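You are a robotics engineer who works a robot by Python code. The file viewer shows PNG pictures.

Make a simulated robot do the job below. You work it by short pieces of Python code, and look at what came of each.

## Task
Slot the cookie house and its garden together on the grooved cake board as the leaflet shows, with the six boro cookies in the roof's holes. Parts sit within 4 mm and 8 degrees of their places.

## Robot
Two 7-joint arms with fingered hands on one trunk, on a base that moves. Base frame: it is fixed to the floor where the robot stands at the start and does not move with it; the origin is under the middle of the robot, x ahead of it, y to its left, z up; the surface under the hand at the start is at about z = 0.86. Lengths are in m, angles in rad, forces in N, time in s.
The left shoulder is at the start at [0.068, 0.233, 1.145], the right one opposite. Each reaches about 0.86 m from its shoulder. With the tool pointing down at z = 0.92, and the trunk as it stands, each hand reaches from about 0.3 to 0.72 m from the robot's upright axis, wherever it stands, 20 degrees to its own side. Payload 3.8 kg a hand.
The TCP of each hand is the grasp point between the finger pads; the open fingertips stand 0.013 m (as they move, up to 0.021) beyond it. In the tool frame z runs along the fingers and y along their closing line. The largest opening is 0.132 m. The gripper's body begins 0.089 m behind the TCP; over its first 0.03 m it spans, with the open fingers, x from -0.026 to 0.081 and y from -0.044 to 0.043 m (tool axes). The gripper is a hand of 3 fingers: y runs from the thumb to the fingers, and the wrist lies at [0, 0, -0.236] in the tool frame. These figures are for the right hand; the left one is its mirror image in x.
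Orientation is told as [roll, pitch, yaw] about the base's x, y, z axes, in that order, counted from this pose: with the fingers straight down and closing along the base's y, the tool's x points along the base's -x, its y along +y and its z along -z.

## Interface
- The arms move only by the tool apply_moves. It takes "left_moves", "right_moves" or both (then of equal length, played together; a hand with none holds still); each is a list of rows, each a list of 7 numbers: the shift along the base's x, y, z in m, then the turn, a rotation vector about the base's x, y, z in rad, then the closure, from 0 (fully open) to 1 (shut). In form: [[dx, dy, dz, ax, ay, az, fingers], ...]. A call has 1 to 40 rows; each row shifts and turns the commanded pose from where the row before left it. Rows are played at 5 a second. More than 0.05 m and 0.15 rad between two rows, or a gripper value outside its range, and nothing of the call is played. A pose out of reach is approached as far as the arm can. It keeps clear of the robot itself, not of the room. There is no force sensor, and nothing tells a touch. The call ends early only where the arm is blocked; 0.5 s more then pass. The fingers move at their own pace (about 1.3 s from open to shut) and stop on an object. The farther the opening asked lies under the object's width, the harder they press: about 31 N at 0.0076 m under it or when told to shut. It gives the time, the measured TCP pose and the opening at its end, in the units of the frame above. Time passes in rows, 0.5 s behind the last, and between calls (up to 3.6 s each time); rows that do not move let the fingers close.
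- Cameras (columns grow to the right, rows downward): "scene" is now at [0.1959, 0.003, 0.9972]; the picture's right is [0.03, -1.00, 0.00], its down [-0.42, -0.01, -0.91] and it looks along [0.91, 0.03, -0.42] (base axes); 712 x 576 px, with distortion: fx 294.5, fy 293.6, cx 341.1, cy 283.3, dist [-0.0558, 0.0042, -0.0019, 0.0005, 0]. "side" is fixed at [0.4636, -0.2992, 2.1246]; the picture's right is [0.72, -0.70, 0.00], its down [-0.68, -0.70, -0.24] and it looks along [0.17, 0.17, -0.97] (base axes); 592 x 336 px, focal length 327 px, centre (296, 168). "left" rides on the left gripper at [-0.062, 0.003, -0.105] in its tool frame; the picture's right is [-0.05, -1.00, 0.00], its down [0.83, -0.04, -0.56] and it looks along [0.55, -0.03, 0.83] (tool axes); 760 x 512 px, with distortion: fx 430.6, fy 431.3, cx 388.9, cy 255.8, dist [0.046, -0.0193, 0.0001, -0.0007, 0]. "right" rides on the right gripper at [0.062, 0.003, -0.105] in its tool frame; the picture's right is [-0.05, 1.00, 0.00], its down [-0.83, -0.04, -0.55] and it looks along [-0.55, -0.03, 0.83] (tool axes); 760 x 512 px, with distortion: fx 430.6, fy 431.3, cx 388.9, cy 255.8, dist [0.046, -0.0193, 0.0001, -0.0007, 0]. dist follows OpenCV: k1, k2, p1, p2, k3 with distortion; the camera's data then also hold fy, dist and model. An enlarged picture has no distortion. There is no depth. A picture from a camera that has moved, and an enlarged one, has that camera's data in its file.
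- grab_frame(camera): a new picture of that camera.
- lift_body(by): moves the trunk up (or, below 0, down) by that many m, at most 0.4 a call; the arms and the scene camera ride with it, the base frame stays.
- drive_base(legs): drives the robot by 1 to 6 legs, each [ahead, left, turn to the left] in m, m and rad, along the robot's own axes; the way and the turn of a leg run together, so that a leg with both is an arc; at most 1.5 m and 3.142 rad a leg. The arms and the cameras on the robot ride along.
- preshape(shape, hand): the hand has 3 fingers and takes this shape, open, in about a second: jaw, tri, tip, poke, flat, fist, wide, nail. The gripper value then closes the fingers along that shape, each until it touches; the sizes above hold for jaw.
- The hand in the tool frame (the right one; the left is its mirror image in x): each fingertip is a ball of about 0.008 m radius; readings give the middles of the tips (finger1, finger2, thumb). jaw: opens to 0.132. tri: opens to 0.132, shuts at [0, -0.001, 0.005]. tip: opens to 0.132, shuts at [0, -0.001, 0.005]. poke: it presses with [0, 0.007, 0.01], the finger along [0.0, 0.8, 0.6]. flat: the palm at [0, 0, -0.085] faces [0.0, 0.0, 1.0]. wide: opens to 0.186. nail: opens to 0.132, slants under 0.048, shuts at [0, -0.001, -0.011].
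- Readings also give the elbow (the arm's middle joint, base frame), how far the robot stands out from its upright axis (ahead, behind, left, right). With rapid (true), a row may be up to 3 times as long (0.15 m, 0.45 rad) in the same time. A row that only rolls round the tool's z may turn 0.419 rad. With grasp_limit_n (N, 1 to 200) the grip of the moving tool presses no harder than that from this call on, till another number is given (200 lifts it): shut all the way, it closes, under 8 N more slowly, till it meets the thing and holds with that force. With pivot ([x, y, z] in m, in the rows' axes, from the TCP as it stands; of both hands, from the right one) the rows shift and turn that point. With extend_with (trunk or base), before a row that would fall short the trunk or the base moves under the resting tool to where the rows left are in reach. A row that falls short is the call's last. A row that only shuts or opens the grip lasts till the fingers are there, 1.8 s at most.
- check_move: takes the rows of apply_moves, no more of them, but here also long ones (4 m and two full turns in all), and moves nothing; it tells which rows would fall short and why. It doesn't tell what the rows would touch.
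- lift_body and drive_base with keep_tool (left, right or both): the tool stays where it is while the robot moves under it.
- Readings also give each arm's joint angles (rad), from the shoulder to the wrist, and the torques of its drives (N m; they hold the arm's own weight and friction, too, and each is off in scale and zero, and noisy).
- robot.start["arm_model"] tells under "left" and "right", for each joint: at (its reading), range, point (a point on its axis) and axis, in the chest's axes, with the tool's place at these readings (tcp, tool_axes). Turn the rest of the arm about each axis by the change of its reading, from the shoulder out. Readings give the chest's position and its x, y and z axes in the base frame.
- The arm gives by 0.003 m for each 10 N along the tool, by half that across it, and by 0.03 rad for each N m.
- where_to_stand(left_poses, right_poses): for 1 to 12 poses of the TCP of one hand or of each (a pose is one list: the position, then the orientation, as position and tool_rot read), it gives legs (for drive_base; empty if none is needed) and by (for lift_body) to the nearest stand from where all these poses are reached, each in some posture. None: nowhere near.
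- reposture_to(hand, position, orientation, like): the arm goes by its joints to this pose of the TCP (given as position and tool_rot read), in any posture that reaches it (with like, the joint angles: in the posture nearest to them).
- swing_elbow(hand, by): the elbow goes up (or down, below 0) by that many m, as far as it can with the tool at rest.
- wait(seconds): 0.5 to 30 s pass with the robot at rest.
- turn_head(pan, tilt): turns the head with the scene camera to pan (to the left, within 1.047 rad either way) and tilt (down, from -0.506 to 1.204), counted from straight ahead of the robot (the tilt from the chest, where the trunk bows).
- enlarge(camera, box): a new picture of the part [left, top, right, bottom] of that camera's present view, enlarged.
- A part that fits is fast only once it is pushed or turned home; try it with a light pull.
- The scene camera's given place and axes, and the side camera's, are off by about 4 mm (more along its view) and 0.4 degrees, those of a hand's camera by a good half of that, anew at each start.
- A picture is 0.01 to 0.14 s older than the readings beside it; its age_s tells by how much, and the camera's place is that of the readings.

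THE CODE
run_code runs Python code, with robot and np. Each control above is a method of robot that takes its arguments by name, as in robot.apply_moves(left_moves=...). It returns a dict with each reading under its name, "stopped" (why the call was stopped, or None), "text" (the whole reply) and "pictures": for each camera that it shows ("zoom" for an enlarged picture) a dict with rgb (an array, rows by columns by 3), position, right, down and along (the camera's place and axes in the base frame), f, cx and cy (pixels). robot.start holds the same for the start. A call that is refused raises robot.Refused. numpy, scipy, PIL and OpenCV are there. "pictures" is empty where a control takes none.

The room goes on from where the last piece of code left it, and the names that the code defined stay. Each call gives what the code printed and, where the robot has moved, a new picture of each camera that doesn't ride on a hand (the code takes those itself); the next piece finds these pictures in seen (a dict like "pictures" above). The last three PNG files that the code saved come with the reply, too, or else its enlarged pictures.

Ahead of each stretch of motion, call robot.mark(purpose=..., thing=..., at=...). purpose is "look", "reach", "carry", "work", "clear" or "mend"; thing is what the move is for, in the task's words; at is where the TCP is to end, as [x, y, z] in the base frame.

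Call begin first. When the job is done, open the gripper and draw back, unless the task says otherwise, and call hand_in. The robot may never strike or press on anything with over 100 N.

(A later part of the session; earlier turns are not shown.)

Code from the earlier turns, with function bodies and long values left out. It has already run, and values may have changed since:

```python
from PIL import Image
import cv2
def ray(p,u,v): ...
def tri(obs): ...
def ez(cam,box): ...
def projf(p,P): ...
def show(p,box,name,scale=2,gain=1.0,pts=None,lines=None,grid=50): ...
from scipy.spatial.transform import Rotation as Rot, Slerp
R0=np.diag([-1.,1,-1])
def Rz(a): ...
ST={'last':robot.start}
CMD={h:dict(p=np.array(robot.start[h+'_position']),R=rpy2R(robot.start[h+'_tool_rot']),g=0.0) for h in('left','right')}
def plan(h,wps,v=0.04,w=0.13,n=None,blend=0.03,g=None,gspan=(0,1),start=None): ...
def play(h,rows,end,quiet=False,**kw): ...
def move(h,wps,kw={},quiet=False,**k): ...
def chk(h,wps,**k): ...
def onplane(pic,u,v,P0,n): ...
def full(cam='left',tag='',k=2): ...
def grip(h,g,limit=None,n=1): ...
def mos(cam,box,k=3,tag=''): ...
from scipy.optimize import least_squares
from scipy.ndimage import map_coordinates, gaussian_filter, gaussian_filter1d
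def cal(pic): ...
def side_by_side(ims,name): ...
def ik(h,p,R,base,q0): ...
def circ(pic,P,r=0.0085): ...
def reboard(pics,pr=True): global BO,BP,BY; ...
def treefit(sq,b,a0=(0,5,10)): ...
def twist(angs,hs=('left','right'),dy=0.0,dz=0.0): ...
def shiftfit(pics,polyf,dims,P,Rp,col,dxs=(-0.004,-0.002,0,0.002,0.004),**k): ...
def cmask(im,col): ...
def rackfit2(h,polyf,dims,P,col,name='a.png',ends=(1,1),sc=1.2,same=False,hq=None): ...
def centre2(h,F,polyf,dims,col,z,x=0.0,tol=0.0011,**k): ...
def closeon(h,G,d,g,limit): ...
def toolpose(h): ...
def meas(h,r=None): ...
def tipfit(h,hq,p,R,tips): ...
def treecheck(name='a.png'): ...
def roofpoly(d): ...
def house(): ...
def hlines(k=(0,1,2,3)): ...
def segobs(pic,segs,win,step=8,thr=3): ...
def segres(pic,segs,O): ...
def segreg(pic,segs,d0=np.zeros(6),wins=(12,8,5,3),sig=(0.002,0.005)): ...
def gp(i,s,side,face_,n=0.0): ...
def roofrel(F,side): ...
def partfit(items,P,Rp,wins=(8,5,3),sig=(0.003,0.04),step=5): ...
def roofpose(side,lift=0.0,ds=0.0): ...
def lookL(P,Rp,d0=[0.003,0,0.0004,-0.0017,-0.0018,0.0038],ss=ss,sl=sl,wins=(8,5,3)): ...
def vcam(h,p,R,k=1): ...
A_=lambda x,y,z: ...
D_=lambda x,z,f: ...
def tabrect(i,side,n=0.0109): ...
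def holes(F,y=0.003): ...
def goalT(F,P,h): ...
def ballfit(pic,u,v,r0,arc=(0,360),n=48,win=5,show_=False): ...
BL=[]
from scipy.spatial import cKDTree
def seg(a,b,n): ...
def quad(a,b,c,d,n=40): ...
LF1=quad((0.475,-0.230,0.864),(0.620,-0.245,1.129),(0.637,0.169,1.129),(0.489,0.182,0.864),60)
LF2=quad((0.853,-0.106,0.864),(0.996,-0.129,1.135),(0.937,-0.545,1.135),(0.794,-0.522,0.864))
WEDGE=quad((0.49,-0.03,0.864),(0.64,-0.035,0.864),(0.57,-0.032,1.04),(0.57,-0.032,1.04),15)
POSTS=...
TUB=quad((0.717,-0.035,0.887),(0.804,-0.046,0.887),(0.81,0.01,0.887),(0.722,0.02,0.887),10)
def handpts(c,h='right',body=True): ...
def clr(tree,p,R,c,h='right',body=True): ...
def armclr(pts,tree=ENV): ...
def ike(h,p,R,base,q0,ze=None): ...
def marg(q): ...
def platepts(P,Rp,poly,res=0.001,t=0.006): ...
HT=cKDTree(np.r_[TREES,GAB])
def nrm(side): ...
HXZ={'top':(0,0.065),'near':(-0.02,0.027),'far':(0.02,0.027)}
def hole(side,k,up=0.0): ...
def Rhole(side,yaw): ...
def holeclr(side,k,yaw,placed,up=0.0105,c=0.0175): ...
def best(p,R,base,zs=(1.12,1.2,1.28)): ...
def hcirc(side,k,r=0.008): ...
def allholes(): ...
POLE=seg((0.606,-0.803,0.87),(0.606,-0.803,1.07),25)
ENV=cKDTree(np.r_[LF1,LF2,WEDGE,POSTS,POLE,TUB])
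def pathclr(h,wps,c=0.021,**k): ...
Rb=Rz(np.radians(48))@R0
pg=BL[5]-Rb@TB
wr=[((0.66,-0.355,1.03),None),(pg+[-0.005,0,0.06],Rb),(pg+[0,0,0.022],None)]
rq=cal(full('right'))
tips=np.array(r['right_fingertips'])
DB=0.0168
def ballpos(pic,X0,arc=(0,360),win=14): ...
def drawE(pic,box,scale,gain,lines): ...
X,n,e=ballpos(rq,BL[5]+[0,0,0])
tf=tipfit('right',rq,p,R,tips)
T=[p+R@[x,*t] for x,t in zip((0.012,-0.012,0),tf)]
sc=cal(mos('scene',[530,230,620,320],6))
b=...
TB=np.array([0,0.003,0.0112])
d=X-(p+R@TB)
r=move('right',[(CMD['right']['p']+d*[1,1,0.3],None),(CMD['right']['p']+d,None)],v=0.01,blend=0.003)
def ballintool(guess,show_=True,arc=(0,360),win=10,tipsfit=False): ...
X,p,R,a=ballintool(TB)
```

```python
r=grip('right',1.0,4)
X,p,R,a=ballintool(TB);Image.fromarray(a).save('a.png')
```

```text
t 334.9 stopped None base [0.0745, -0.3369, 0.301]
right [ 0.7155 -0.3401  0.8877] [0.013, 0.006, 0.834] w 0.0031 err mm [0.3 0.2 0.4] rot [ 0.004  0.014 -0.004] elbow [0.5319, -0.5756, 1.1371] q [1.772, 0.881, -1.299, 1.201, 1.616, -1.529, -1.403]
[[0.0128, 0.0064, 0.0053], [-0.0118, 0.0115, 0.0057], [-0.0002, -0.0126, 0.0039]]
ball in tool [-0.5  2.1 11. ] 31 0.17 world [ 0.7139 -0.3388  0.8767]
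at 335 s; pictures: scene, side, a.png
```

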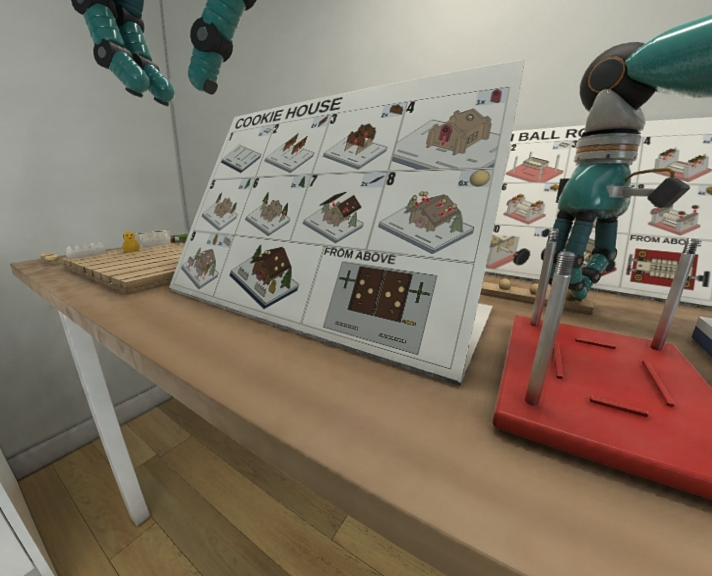

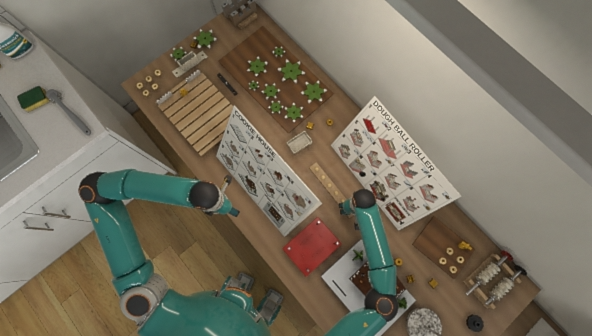

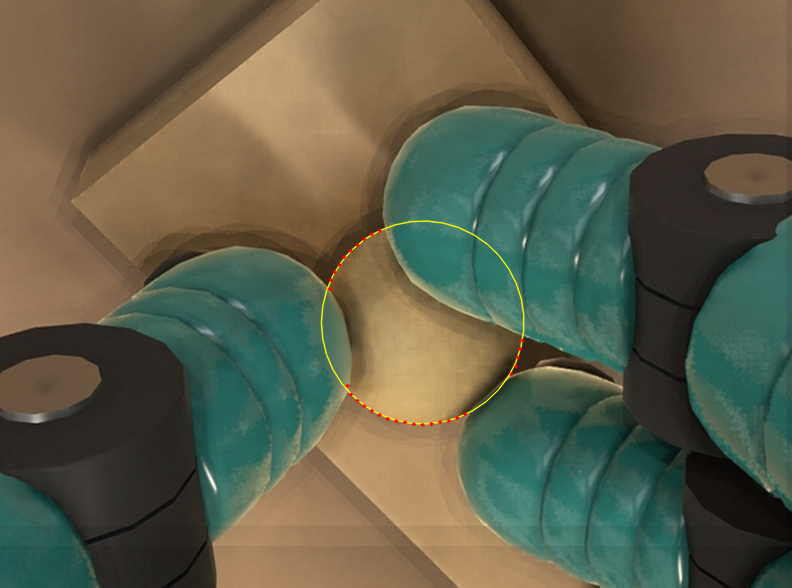

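```python
robot.mark(purpose='carry',thing='boro cookie',at=hole(-1,'far',0.015).tolist())
r=move('right',[(CMD['right']['p']+[0,0,0.03],None)],v=0.01)
print(r['right_fingertips'])
X,p,R,a=ballintool(TB);Image.fromarray(a).save('a.png');tb=R.T@(X-p)
```

```text
t 336.6 stopped None base [0.0745, -0.3369, 0.301]
right [ 0.716  -0.3402  0.9184] [0.013, 0.006, 0.834] w 0.0002 err mm [0.8 0.1 1.1] rot [ 0.004  0.014 -0.004] elbow [0.5325, -0.5766, 1.1471] q [1.81, 0.895, -1.276, 1.201, 1.632, -1.583, -1.401]
[[0.0116, 0.0056, 0.0038], [-0.0121, 0.0052, 0.004], [-0.0008, -0.006, 0.0021]]
ball in tool [ 21.5   6.5 -17.8] 12 0.3 world [ 0.697  -0.3522  0.9364]
at 337 s; pictures: scene, side, a.png
```

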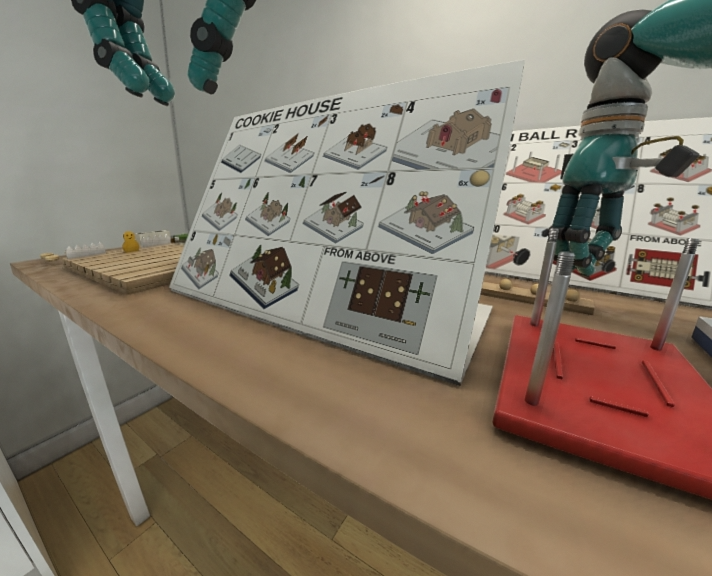

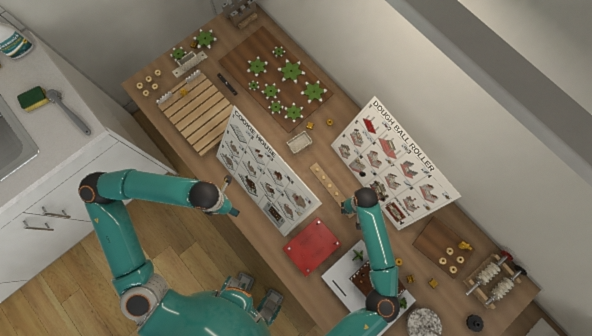

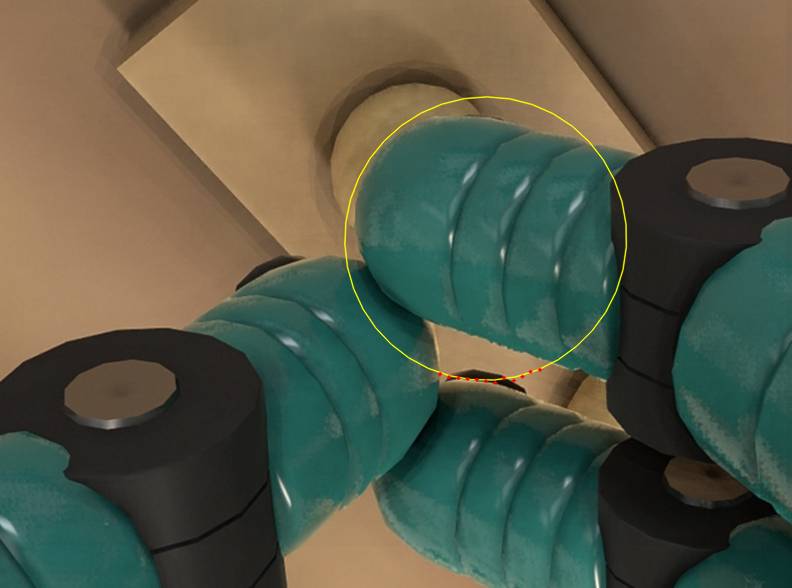

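```python
robot.mark(purpose='mend',thing='boro cookie',at=(BL[5]+[0,0,0.0]).tolist())
r=robot.preshape(shape='nail',hand='right');ST['last']=r;CMD['right']['g']=0.0;print(r['right_width'],r['right_fingertips'],r['right_position'])
r=grip('right',0.80)
rq=cal(full('right'));p,R=meas('right');tips=np.array(r['right_fingertips'])
X,n,e=ballpos(rq,BL[5]+[-0.001,-0.001,-0.002]);print(X,n,e,R.T@(X-p)*1000)
a=drawE(rq,[400,200,1150,800],1.2,1.4,circ(rq,X,DB/2)+sum([circ(rq,p+R@t,0.008) for t in tips],[]))
sc=cal(mos('scene',[530,200,640,310],6));b=show(sc,[0,0,*sc['rgb'].shape[1::-1]],None,1.0,1.4,lines=circ(sc,X,DB/2)+sum([circ(sc,p+R@t,0.008) for t in tips],[]),grid=0)
side_by_side([a,b],'a.png')
```

```text
0.1227 [[0.0121, 0.0714, 0.0057], [-0.0111, 0.0684, 0.0067], [0.0006, -0.0708, 0.0063]] [0.716, -0.3402, 0.9183]
t 340.1 stopped None base [0.0745, -0.3369, 0.301]
right [ 0.716  -0.3402  0.9182] [0.013, 0.006, 0.834] w 0.0274 err mm [0.8 0.1 0.9] rot [ 0.004  0.014 -0.004] elbow [0.5325, -0.5766, 1.1471] q [1.81, 0.895, -1.276, 1.201, 1.632, -1.583, -1.401]
[[0.0127, 0.0201, -0.011], [-0.0124, 0.0203, -0.0105], [0.0002, -0.0239, -0.0134]]
[ 0.7145 -0.3393  0.8779] 72 0.1520578559981306 [-0.0708  1.7999 40.4967]
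at 340 s; pictures: scene, side, a.png
```

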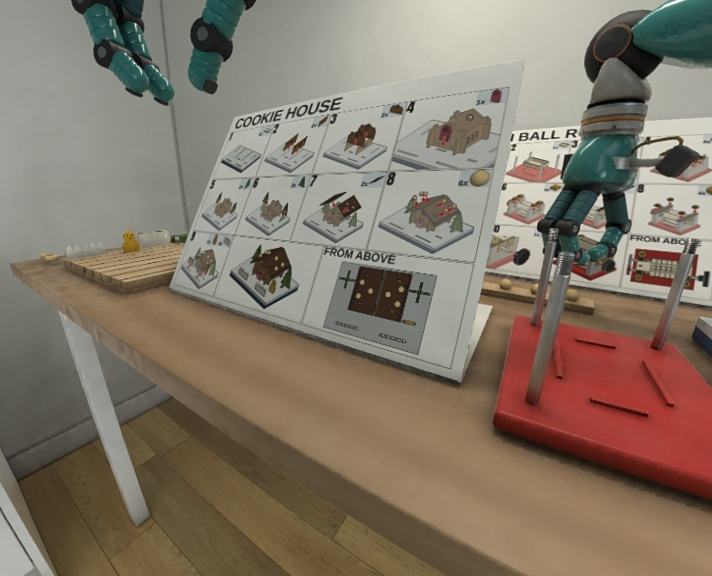

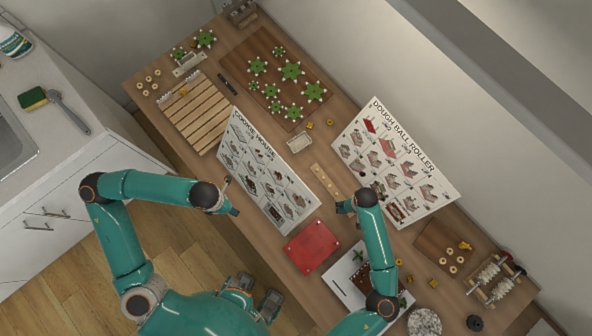

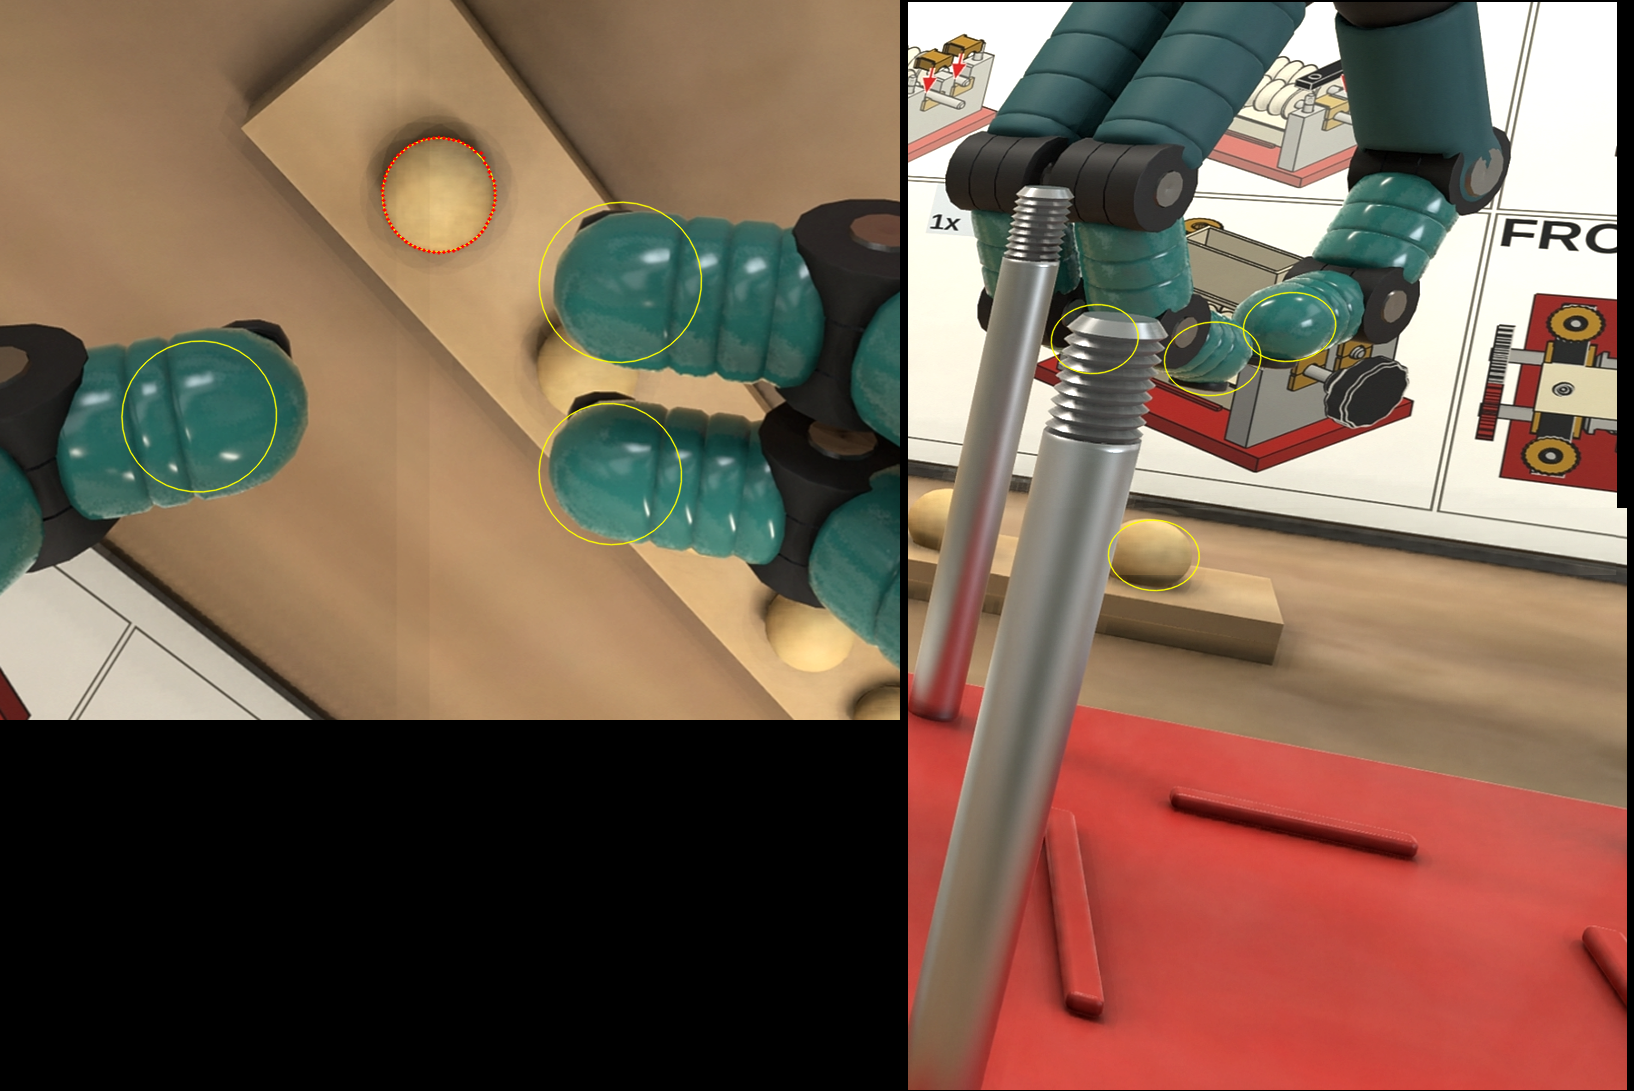

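```python
show(rq,[0,250,1488,900],'a.png',1.1,1.7,grid=50)
z=cal(mos('right',[270,170,500,330],4));show(z,[0,0,*z['rgb'].shape[1::-1]],'b.png',1.3,1.9,grid=50)
z2=cal(mos('scene',[545,215,625,280],6));show(z2,[0,0,*z2['rgb'].shape[1::-1]],'c.png',1.8,1.6,grid=50)
```

```text
at 340 s; pictures: a.png, b.png, c.png
```

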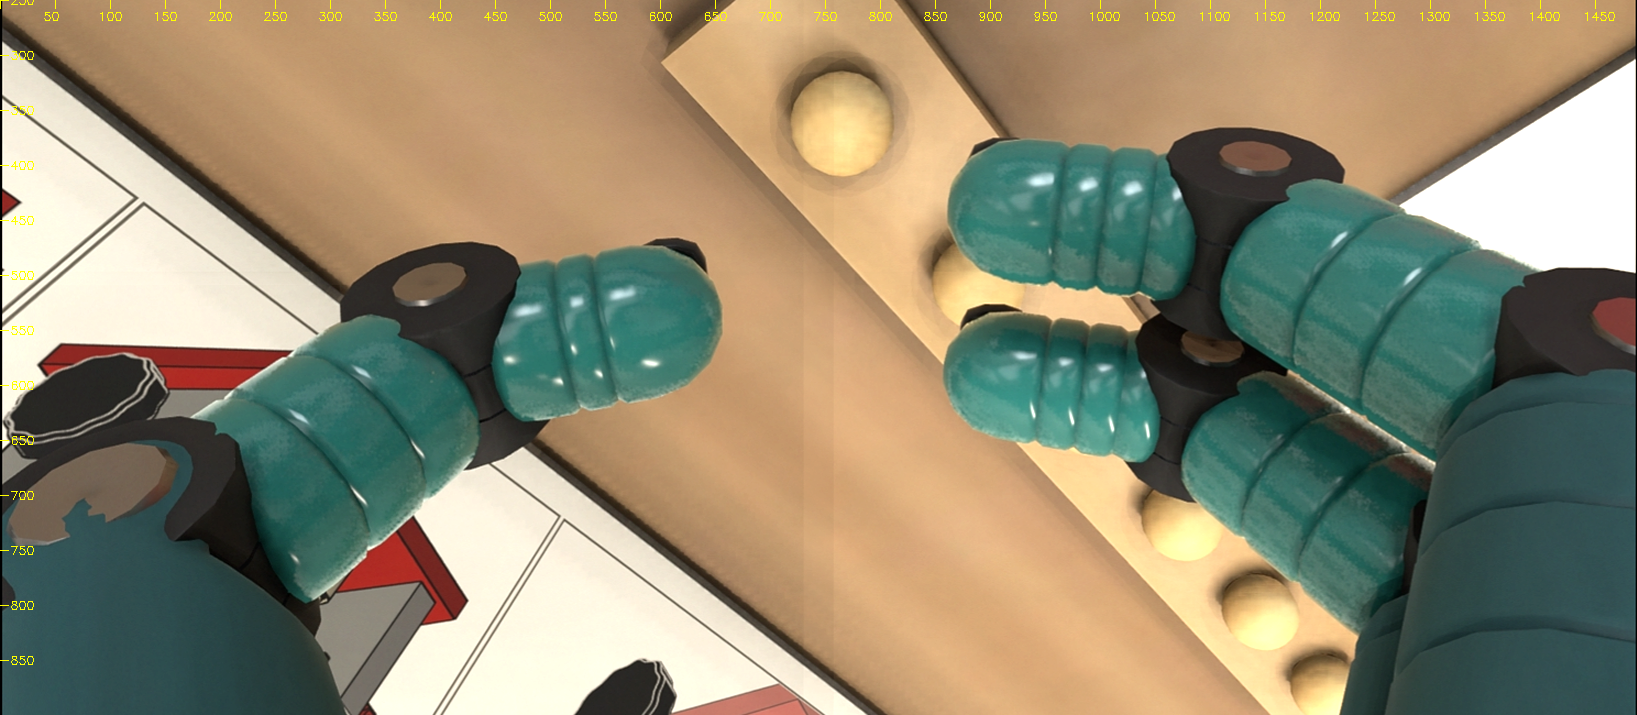

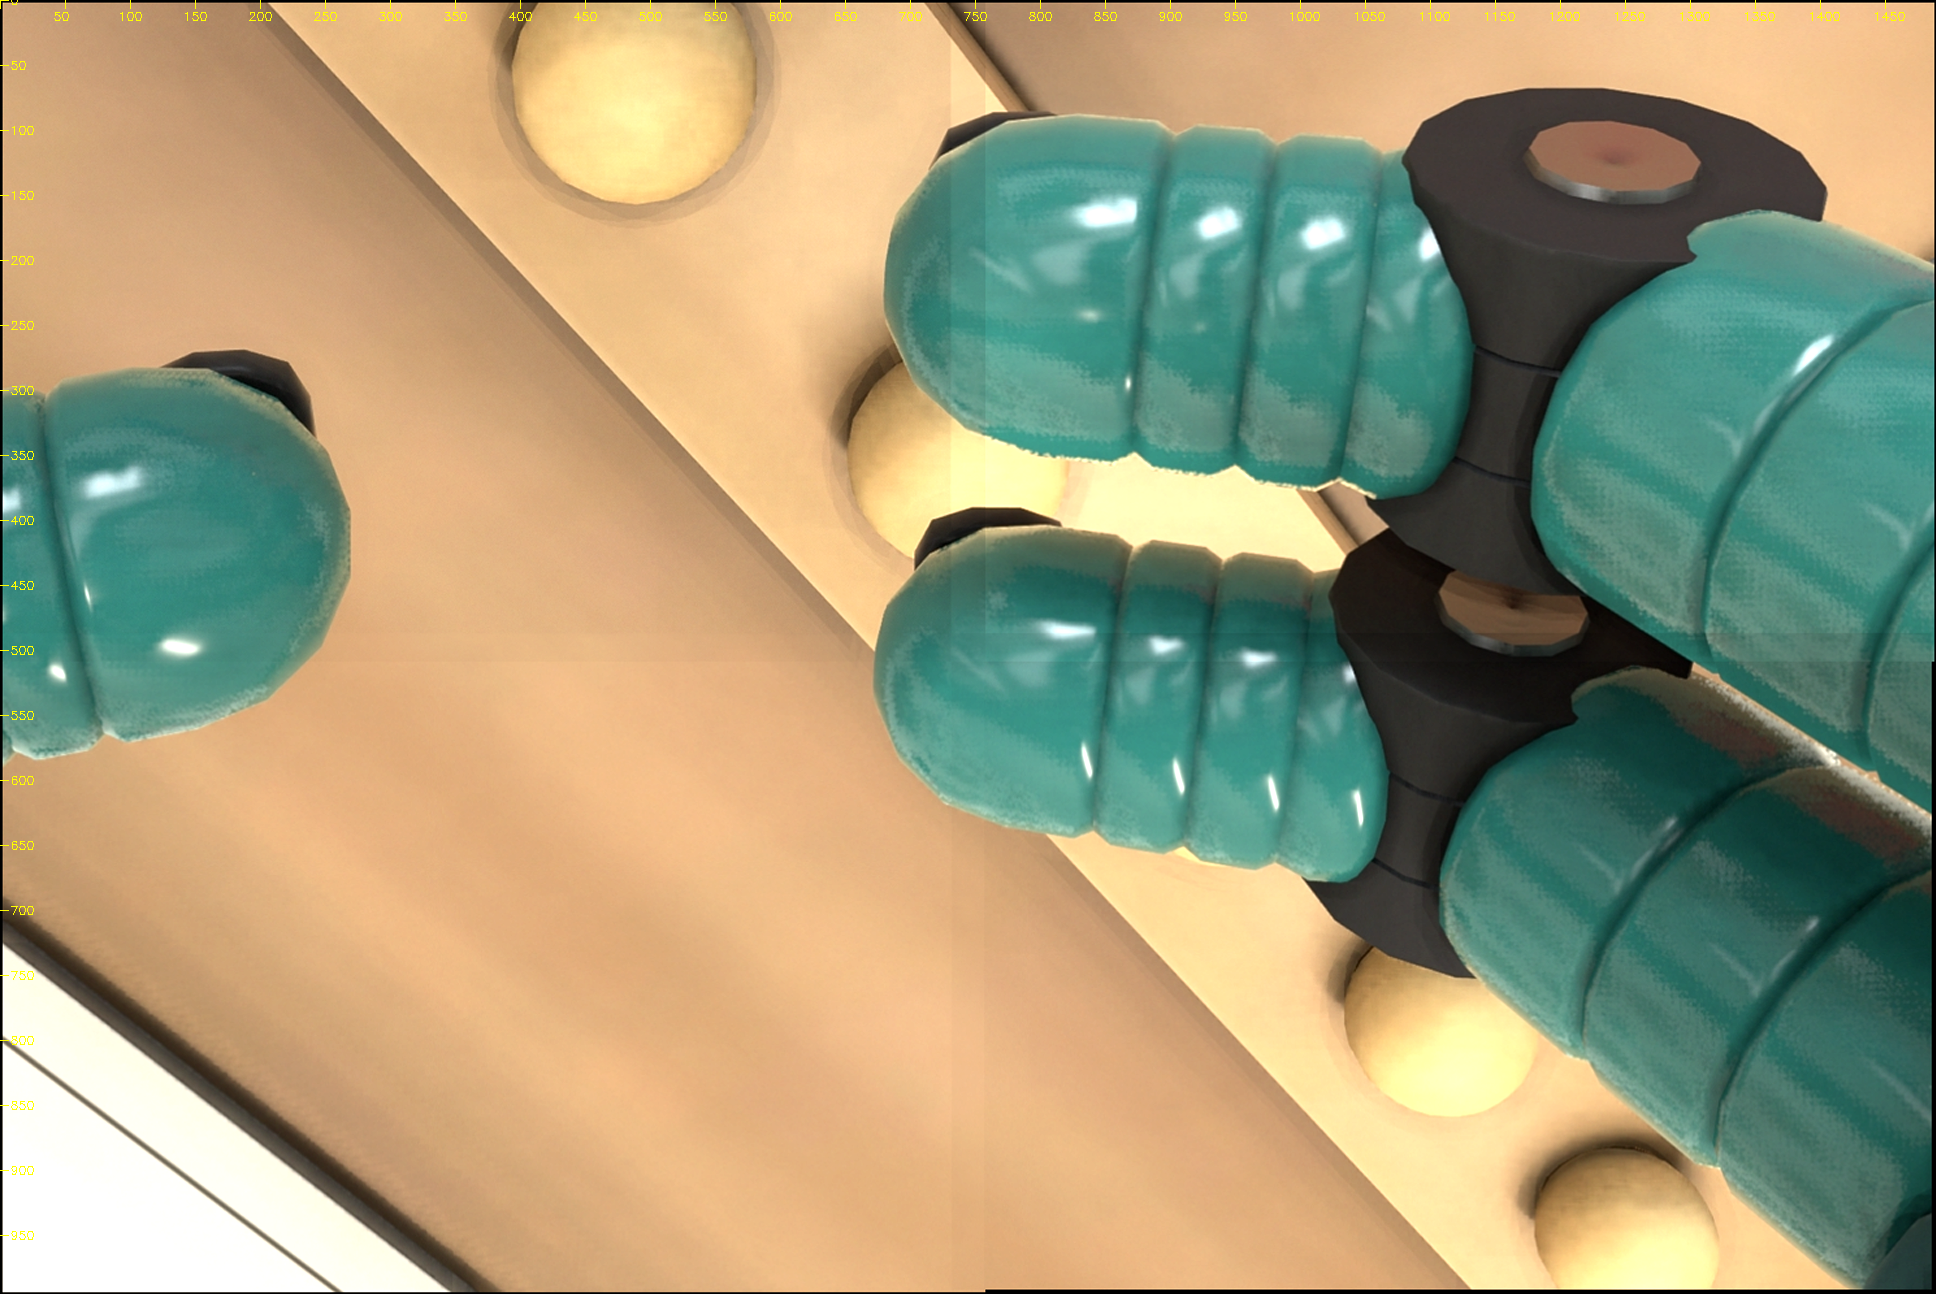

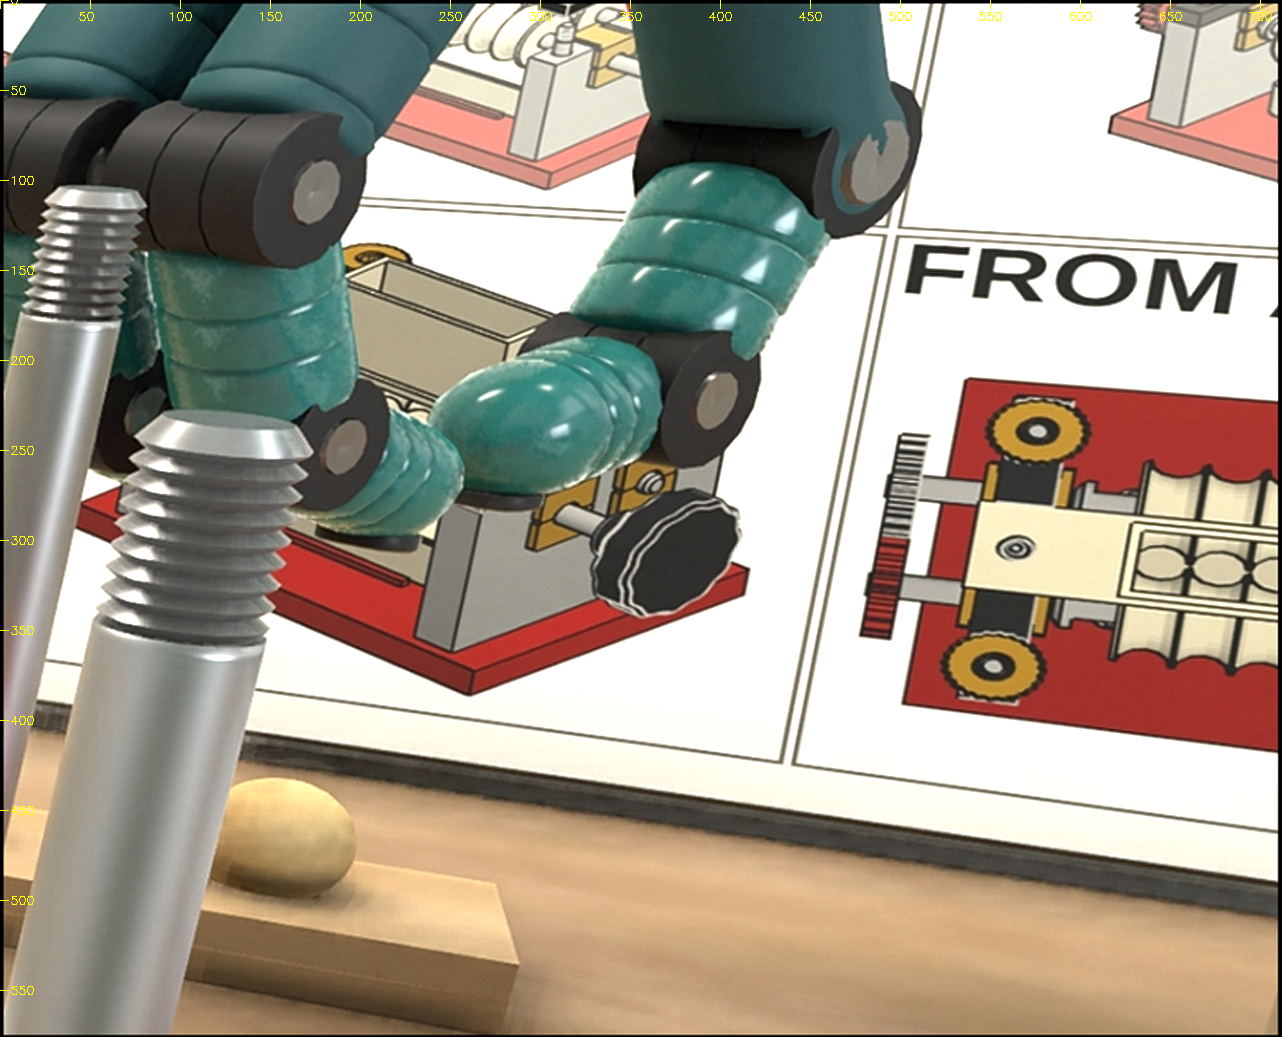

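```python
def tpt(pic,u,v,x): X=onplane(pic,u,v,p+R@[x,0,0],R[:,0]);return (R.T@(X-p)*1000).round(1)
print('tips',tipfit('right',rq,p,R,[[0.012,0.021,-0.011],[-0.012,0.021,-0.011],[0,-0.021,-0.011]])*1000)
for nm,a,b in(('f1 DIP',(1140,392),(192,247)),('thumb DIP',(390,506),(398,222)),('thumb PIP',(80,695),(487,90))):
    X_,er=tri([(rq,*a),(z2,*b)]);print(nm,(R.T@(X_-p)*1000).round(1),er)
print('f1 DIP',tpt(rq,1140,392,0.0205),'f2 DIP',tpt(rq,1101,565,-0.0035),'th DIP',tpt(rq,390,506,0.0095),'th PIP',tpt(rq,80,695,0.0105),'f1 PIP',tpt(z2,176,106,0.0215))
for nm,uv,x in(('f1 nail corner',(728,100),0.017),('f2 nail corner',(717,400),-0.007),('th nail corner',(221,279),0.005)): print(nm,tpt(z,*uv,x),tpt(z,*uv,x-0.001))
print('scene: th nail',tpt(z2,262,279,0.0),tpt(z2,298,281,0.005),'f1 nail',tpt(z2,230,303,0.017),tpt(z2,178,298,0.007), 'ball',tpt(z2,158,465,0))
```

```text
tips [[ 21.6503 -10.9048]
 [ 21.5387  -9.9344]
 [-21.2253 -12.078 ]]
f1 DIP [ 20.8  42.4 -19.3] [0.0006, 0.0006]
thumb DIP [ 10.4 -41.4 -18.9] [0.0005, 0.0005]
thumb PIP [ 11.5 -57.4 -48.9] [0.0006, 0.0006]
f1 DIP [ 20.5  42.9 -17.6] f2 DIP [ -3.5  42.9 -17. ] th DIP [  9.5 -42.8 -16.6] th PIP [ 10.5 -59.5 -47.1] f1 PIP [ 21.5  59.4 -49.5]
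f1 nail corner [17.  17.1 -4.9] [16.  17.4 -2.9]
f2 nail corner [-7.  17.2 -3. ] [-8.  17.4 -1.6]
th nail corner [  5.  -16.   -3.5] [  4.  -16.4  -1.9]
scene: th nail [ -0.  -16.8  -4.9] [  5.  -20.9  -5.2] f1 nail [17.  20.7 -5.3] [ 7.  21.5 -4.3] ball [-0.   2.6 39.8]
at 340 s; pictures: none, as the robot has not moved
```

```python
handpts_jaw=handpts
def handpts(c,h='right',body=True):
    o=[];e=c-0.0214
    for x,s,zt,rt in((0.012,1,-0.0104,0.008),(-0.012,1,-0.0104,0.008),(0,-1,-0.0115,0.0085)):
        J=[(x,s*c,zt,rt),(x,s*(0.0427+e),-0.0173,0.0095),(x,s*(0.059+e*0.6),-0.048,0.0105),(x,s*0.033,-0.092,0.012)]
        for a,b in zip(J[:-1],J[1:]): o+=list(seg(a,b,7))
        for dx in(-0.004,0.004): o+=[(x+dx,s*(c-0.004),-0.003,0.001),(x+dx,s*(c+0.005),-0.003,0.001),(x+dx*1.2,s*(0.0427+e),-0.0135,0.0055)]
    if body: o+=[(0,0,-0.118,0.047),(0,0,-0.15,0.042),(0,0,-0.19,0.036),(0,0,-0.236,0.04),(0.072,0,-0.115,0.021),(0.05,0,-0.14,0.015),(-0.045,0,-0.12,0.016)]
    o=np.array(o)
    if h=='left': o[:,0]*=-1
    return o
def holeclr(side,k,yaw,placed,gap=0.001,c=0.0175):
    R=Rhole(side,yaw);p=hole(side,k,gap-0.002)-R[:,1]*0.0028;out=[]
    for Hh in(handpts(c),handpts(0.012)):
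        W=Hh[:,:3]@R.T+p;d=(HT.query(W)[0]-Hh[:,3]).min()
        for s,kk in placed: d=min(d,(np.linalg.norm(W-hole(s,kk,0.003),axis=1)-Hh[:,3]-0.0085).min())
        out.append(d)
    return min(out)
yaws=np.arange(-180,180,10)
print('yaw            ',' '.join('%4d'%y for y in yaws))
for side in(-1,1):
    for k in HXZ:
        oth=[kk for kk in HXZ if kk!=k]
        for lab,placed in(('none',[]),(oth[0],[(side,oth[0])]),(oth[1],[(side,oth[1])])):
            print('%2d %4s +%5s  '%(side,k,lab),' '.join('%4.0f'%(1000*holeclr(side,k,np.radians(y),placed+[(-side,'top')])) for y in yaws))
```

```text
yaw             -180 -170 -160 -150 -140 -130 -120 -110 -100  -90  -80  -70  -60  -50  -40  -30  -20  -10    0   10   20   30   40   50   60   70   80   90  100  110  120  130  140  150  160  170
-1  top + none     10   12    7    4    4    5    7    5    4    4    7    3    2    2    4    8   15   20   12    6    7   11    6    3    2    3    7    4    3    3    5    4    3    3    5   10
-1  top + near     -4   -0    4    4    4    5    7    5    4    4    7    3    2    1   -4   -5   -4   -1    4    6    7   11    6    3    2    3    7    4    3    1   -3   -4   -3   -1   -2   -4
-1  top +  far     -4   -4   -2   -1   -3   -4   -3    1    4    4    7    3    2    2    4    8   15   10    4   -1   -4   -5   -4    1    2    3    7    4    3    3    5    4    3    3    4   -0
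-1 near + none      7    3   -0   -8   -6   -3   -9   -5   -1    2    4    7    7    7    5    3    1   -1   -2   -3   -3   -2   -7  -10   -3   -2   -3   -3   -3   -2   -2   -0   -0    3    6    7
-1 near +  top      4    3   -0   -8   -6   -3   -9   -5   -1    2    4    1   -3   -4   -3   -1   -2   -4   -4   -3   -3   -2   -7  -10   -3   -2   -3   -3   -3   -2   -2   -0   -4   -5   -4   -1
-1 near +  far      7    3   -0   -8   -6   -3   -9   -5   -4   -1   -4   -5   -4   -1    3    3    1   -1   -2   -3   -3   -2   -7  -10   -3   -2   -4   -5   -4   -2   -2   -0   -0    3    6    7
-1  far + none     -5   -8   -9   -7   -2    0   -1   -2   -3   -2   -2   -1    2    0   -1   -2   -4   -9   -9   -9   -5    2    7    8    7    7    5    3   -1   -2   -2   -2   -1   -6  -10   -9
-1  far +  top     -5   -8   -9   -7   -4    0   -1   -2   -3   -2   -2   -1    2    0   -1   -2   -4   -9   -9   -9   -5   -1   -3   -4   -3    1    5    3   -1   -2   -2   -2   -1   -6  -10   -9
-1  far + near     -5   -8   -9   -7   -2    0   -1   -2   -4   -5   -4   -1    2    0   -1   -2   -4   -9   -9   -9   -5    2    3   -1   -4   -5   -4   -1   -4   -5   -4   -2   -1   -6  -10   -9
 1  top + none     12   18   16   10    5    3    3    4    8    5    4    4    6    5    4    4    6   10   11   12    7    4    4    6    7    5    4    5    8    4    3    3    4    9    9    7
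 1  top + near      4   -1   -4   -5   -4    1    3    4    8    5    4    4    6    5    4    4    4   -0   -4   -4   -2   -1   -3   -4   -3    1    4    5    8    4    3    3    4    9    9    7
 1  top +  far      4   10   16   10    5    3    3    4    8    5    4    1   -3   -4   -3   -1   -2   -4   -4   -0    4    4    4    6    7    5    4    5    8    4    3    1   -4   -5   -4   -1
 1 near + none     -0    1    3    5    7    8    8    7    5    2   -0   -3   -9   -4   -5   -8   -2    3    7    8    5    2    1   -0   -1   -2   -3   -2   -1   -0   -1   -9   -8   -2   -3   -2
 1 near +  top     -4   -4   -2   -1   -3   -4   -3    1    5    2   -0   -3   -9   -4   -5   -8   -2    3    4   -1   -4   -5   -4   -0   -1   -2   -3   -2   -1   -0   -1   -9   -8   -2   -3   -2
 1 near +  far     -0    1    3    5    3   -1   -4   -5   -4   -1   -4   -5   -9   -4   -5   -8   -2    3    7    8    5    2    1   -0   -1   -2   -4   -5   -4   -1   -1   -9   -8   -2   -3   -2
 1  far + none     -9   -8   -5   -2   -1    0    2   -1   -2   -3   -3   -2   -2   -1   -0   -5   -9   -9   -4   -8   -9   -6   -1   -2   -2   -2   -1    1    4    6    7    7    6    3   -3   -8
 1  far +  top     -9   -8   -5   -2   -1    0    2   -1   -2   -3   -3   -2   -2   -1   -4   -5   -9   -9   -4   -8   -9   -6   -1   -2   -2   -2   -1    1    4    1   -3   -4   -3   -1   -3   -8
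 1  far + near     -9   -8   -5   -2   -1    0    2   -1   -4   -5   -4   -2   -2   -1   -0   -5   -9   -9   -4   -8   -9   -6   -1   -2   -4   -5   -4   -1   -4   -5   -4   -1    3    3   -3   -8
at 340 s; pictures: none, as the robot has not moved
```

```python
DB=0.0170;TB=np.array([0,0.003,-0.0085])
X,n,e=ballpos(rq,X);print(R.T@(X-p)*1000);d=X-(p+R@TB);print(d*1000)
Rv=Rz(np.radians(48))@R0;Rc=Rv@R.T@CMD['right']['R']
r=move('right',[(CMD['right']['p']+d*[1,1,0.4],Rc),(CMD['right']['p']+d+[0,0,0.0003],None)],v=0.014,blend=0.003)
print(r['right_fingertips'])
def ballintool(guess,arc=(0,360),win=10):
    rq=cal(mos('right',[240,140,560,360],3));p,R=meas('right');X,n,e=ballpos(rq,p+R@np.array(guess),arc=arc,win=win);t=R.T@(X-p);print('ball in tool',(t*1000).round(1),n,round(e,2),'world',X)
    uv=projf(rq,p+R@[0,0,-0.008])[0];im=drawE(rq,[max(0,uv[0]-380),max(0,uv[1]-300),uv[0]+380,uv[1]+230],1.1,1.4,circ(rq,X,DB/2));return X,p,R,im
X,p,R,a=ballintool(TB)
z2=cal(mos('scene',[545,255,625,320],6));side_by_side([a,show(z2,[0,0,*z2['rgb'].shape[1::-1]],None,1.2,1.6,grid=0)],'a.png')
```

```text
[-0.8752  1.7774 42.2737]
[  1.0267  -0.0522 -50.7856]
t 341.6 stopped None base [0.0745, -0.3369, 0.301]
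right [ 0.7158 -0.3408  0.8677] [0.0, 0.0, 0.837] w 0.0261 err mm [-0.4 -0.4  0.9] rot [ 0.002  0.009 -0.004] elbow [0.5316, -0.5752, 1.1228] q [1.733, 0.867, -1.288, 1.203, 1.574, -1.503, -1.396]
[[0.0116, 0.0212, -0.0098], [-0.0126, 0.0207, -0.0112], [0.0004, -0.0222, -0.0125]]
ball in tool [ 0.6  2.3 -7.7] 72 0.2 world [ 0.7129 -0.3391  0.8754]
at 342 s; pictures: scene, side, a.png
```

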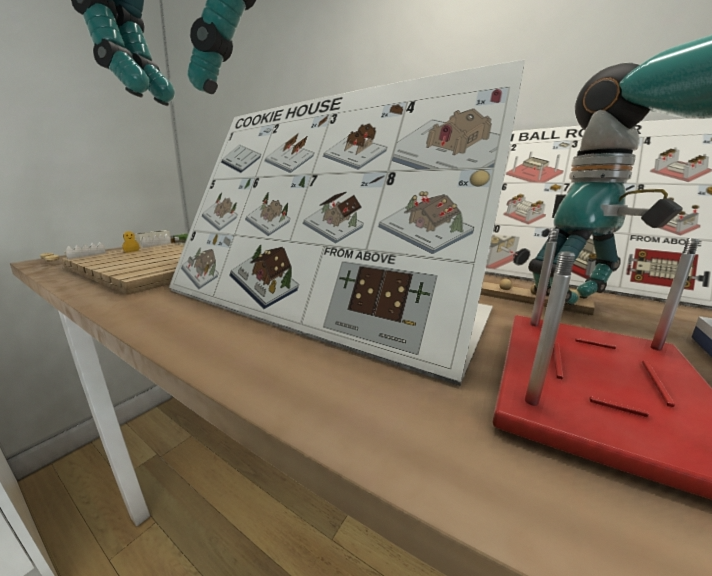

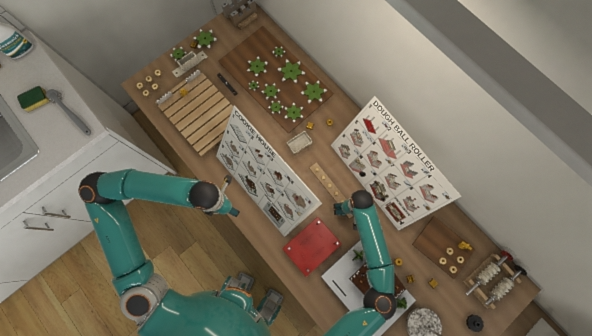

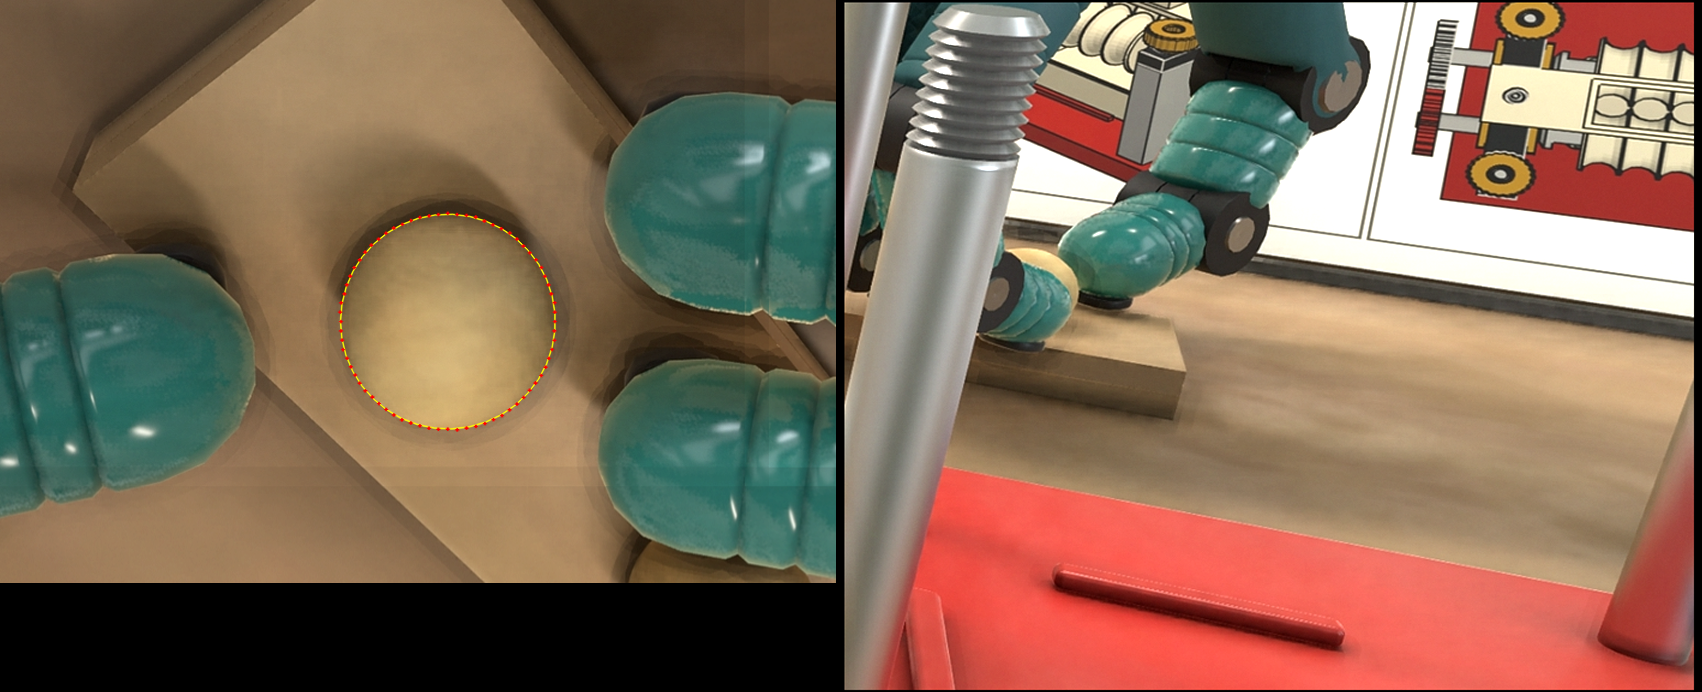

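```python
d=X-(p+R@TB);print(d*1000)
e_=dict(CMD['right']);rows=[[*map(float,d),0,0,0,e_['g']],[0,0,0,0,0,0,1.0]];e_['p']=e_['p']+d;e_['g']=1.0
r=play('right',rows,e_,grasp_limit_n=5);print(r['right_fingertips'])
X,p,R,a=ballintool(TB)
r=move('right',[(CMD['right']['p']+[0,0,0.008],None)],v=0.008,n=1);print(r['right_fingertips'])
X,p,R,b=ballintool(TB)
side_by_side([a,b],'a.png')
```

```text
[ 0.1511 -0.8841 -0.8216]
t 342.7 stopped None base [0.0745, -0.3369, 0.301]
right [ 0.7168 -0.3415  0.8672] [-0.001, -0.001, 0.836] w 0.0099 err mm [ 0.4 -0.2  1.2] rot [ 0.002  0.008 -0.005] elbow [0.5316, -0.5752, 1.1228] q [1.731, 0.869, -1.288, 1.199, 1.574, -1.503, -1.4]
[[0.0124, 0.0109, -0.0107], [-0.0117, 0.0122, -0.0113], [0.0008, -0.0154, -0.0124]]
ball in tool [  0.7   1.8 -10.6] 47 0.18 world [ 0.7139 -0.3408  0.8768]
t 343.4 stopped None base [0.0745, -0.3369, 0.301]
right [ 0.7173 -0.3426  0.8748] [0.001, 0.002, 0.837] w 0.0085 err mm [ 0.9 -1.3  0.8] rot [ 0.002  0.011 -0.004] elbow [0.533, -0.5778, 1.127] q [1.738, 0.874, -1.283, 1.204, 1.58, -1.515, -1.4]
[[0.012, 0.0102, -0.01], [-0.012, 0.0112, -0.0114], [0.0008, -0.0154, -0.0124]]
ball in tool [  1.9   1.9 -12.6] 35 0.25 world [ 0.7137 -0.3421  0.8859]
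at 343 s; pictures: scene, side, a.png
```

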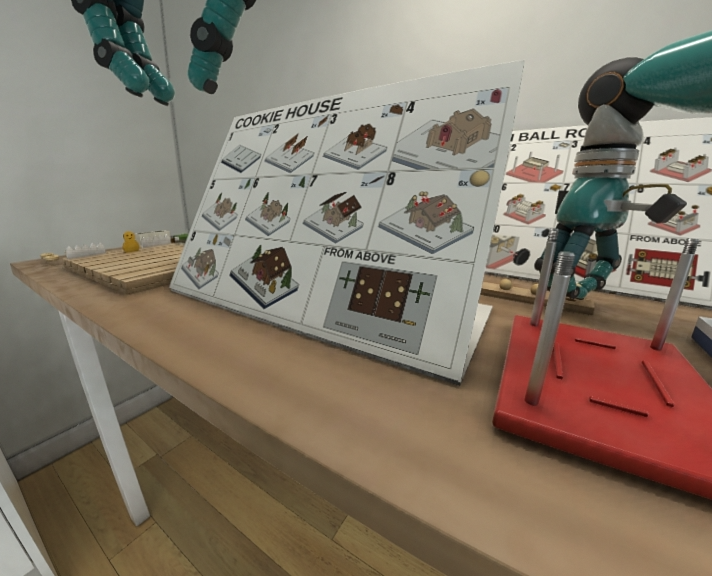

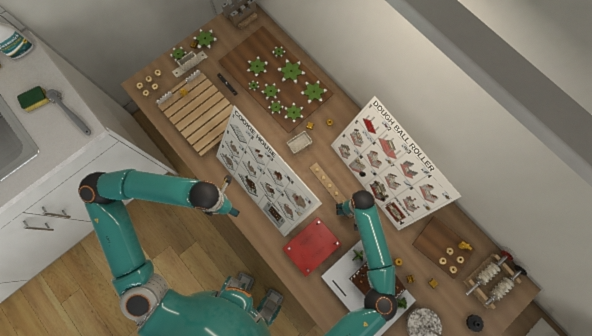

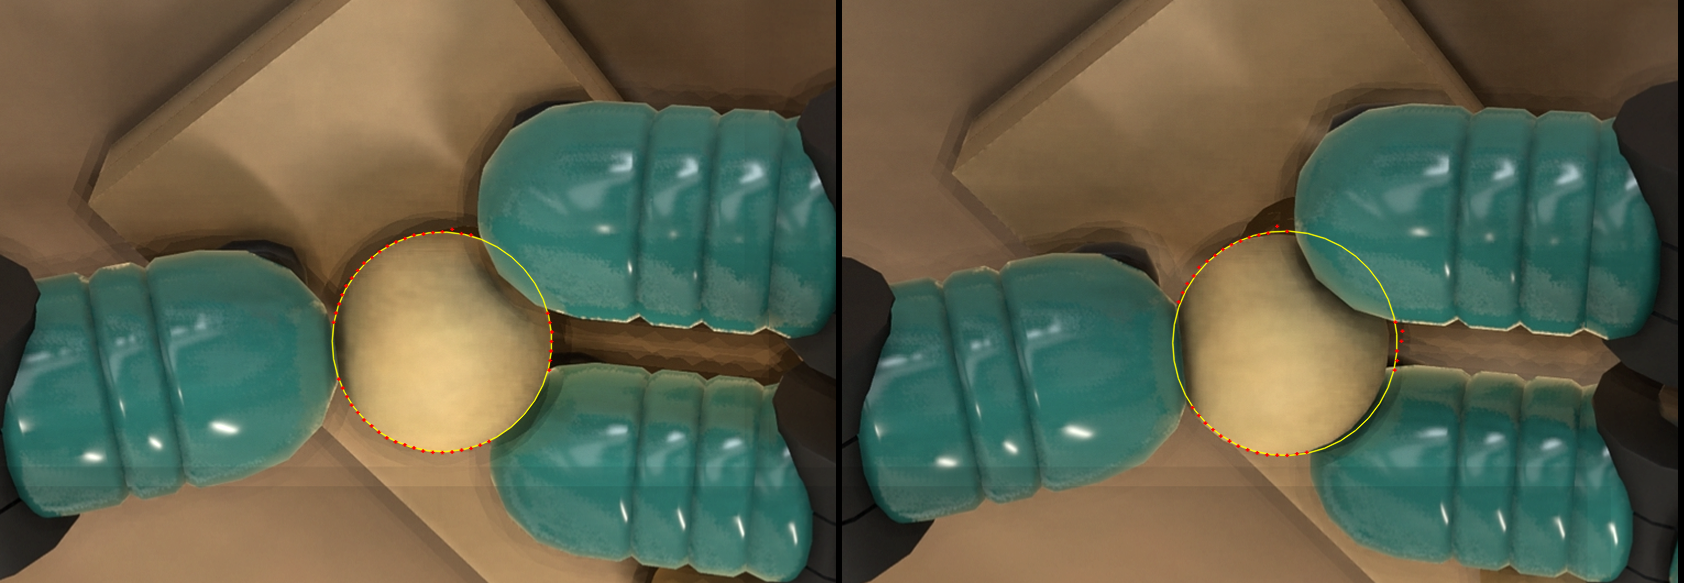

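```python
def heldball(guess=(0.0005,0.002,-0.0105)):
    z=cal(ez('right',[330,190,460,290])|{'cam':'right'});p,R=meas('right');o=z['position'];X=p+R@np.array(guess);im=gaussian_filter(z['rgb'].astype(np.float32),(1.2,1.2,0))
    for w in(24,10,5):
        c=projf(z,X)[0];C=projf(z,circ(z,X,DB/2)[0][0]);E=[]
        for t in np.radians(np.r_[100:165:3,200:290:3]):
            d=np.array([np.cos(t),-np.sin(t)]);r=((C-c)@d).max();off=np.arange(r-w-3,r+w+3.01,0.5);xy=c+off[:,None]*d
            pr=np.stack([map_coordinates(im[...,q],[xy[:,1],xy[:,0]],order=1,mode='nearest') for q in range(3)],1);dg=gaussian_filter1d(np.log(pr+8),2.5,axis=0,order=1)
            g=np.abs(dg.mean(1))+3*np.maximum(0,-(dg[:,1]-dg[:,2]));E.append(xy[g[6:-6].argmax()+6])
        E=np.array(E);D=ray(z,E[:,0],E[:,1]);s=least_squares(lambda x:(np.linalg.norm(np.cross(D,x-o),axis=1)-DB/2)*12000/max(0.5,w/8),X,loss='cauchy',x_scale=0.001);X=s.x
    z['E']=E;t=R.T@(X-p);print('held ball',(t*1000).round(2),np.median(abs(s.fun)).round(2));return t,z,X
t0,z0,X0=heldball()
r=robot.wait(seconds=3);ST['last']=r;print(r['time_s'],r['right_width'],r['right_fingertips'])
t1,z1,X1=heldball()
side_by_side([drawE(z0,[0,0,760,512],1,1.5,circ(z0,X0,DB/2)),drawE(z1,[0,0,760,512],1,1.5,circ(z1,X1,DB/2))],'a.png')
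```

```text
held ball [-0.45  1.32 -9.08] 1.33
346.4 0.0075 [[0.012, 0.0102, -0.01], [-0.012, 0.0112, -0.0114], [0.0008, -0.0154, -0.0124]]
held ball [  0.81   1.65 -10.86] 1.12
at 346 s; pictures: scene, side, a.png
```

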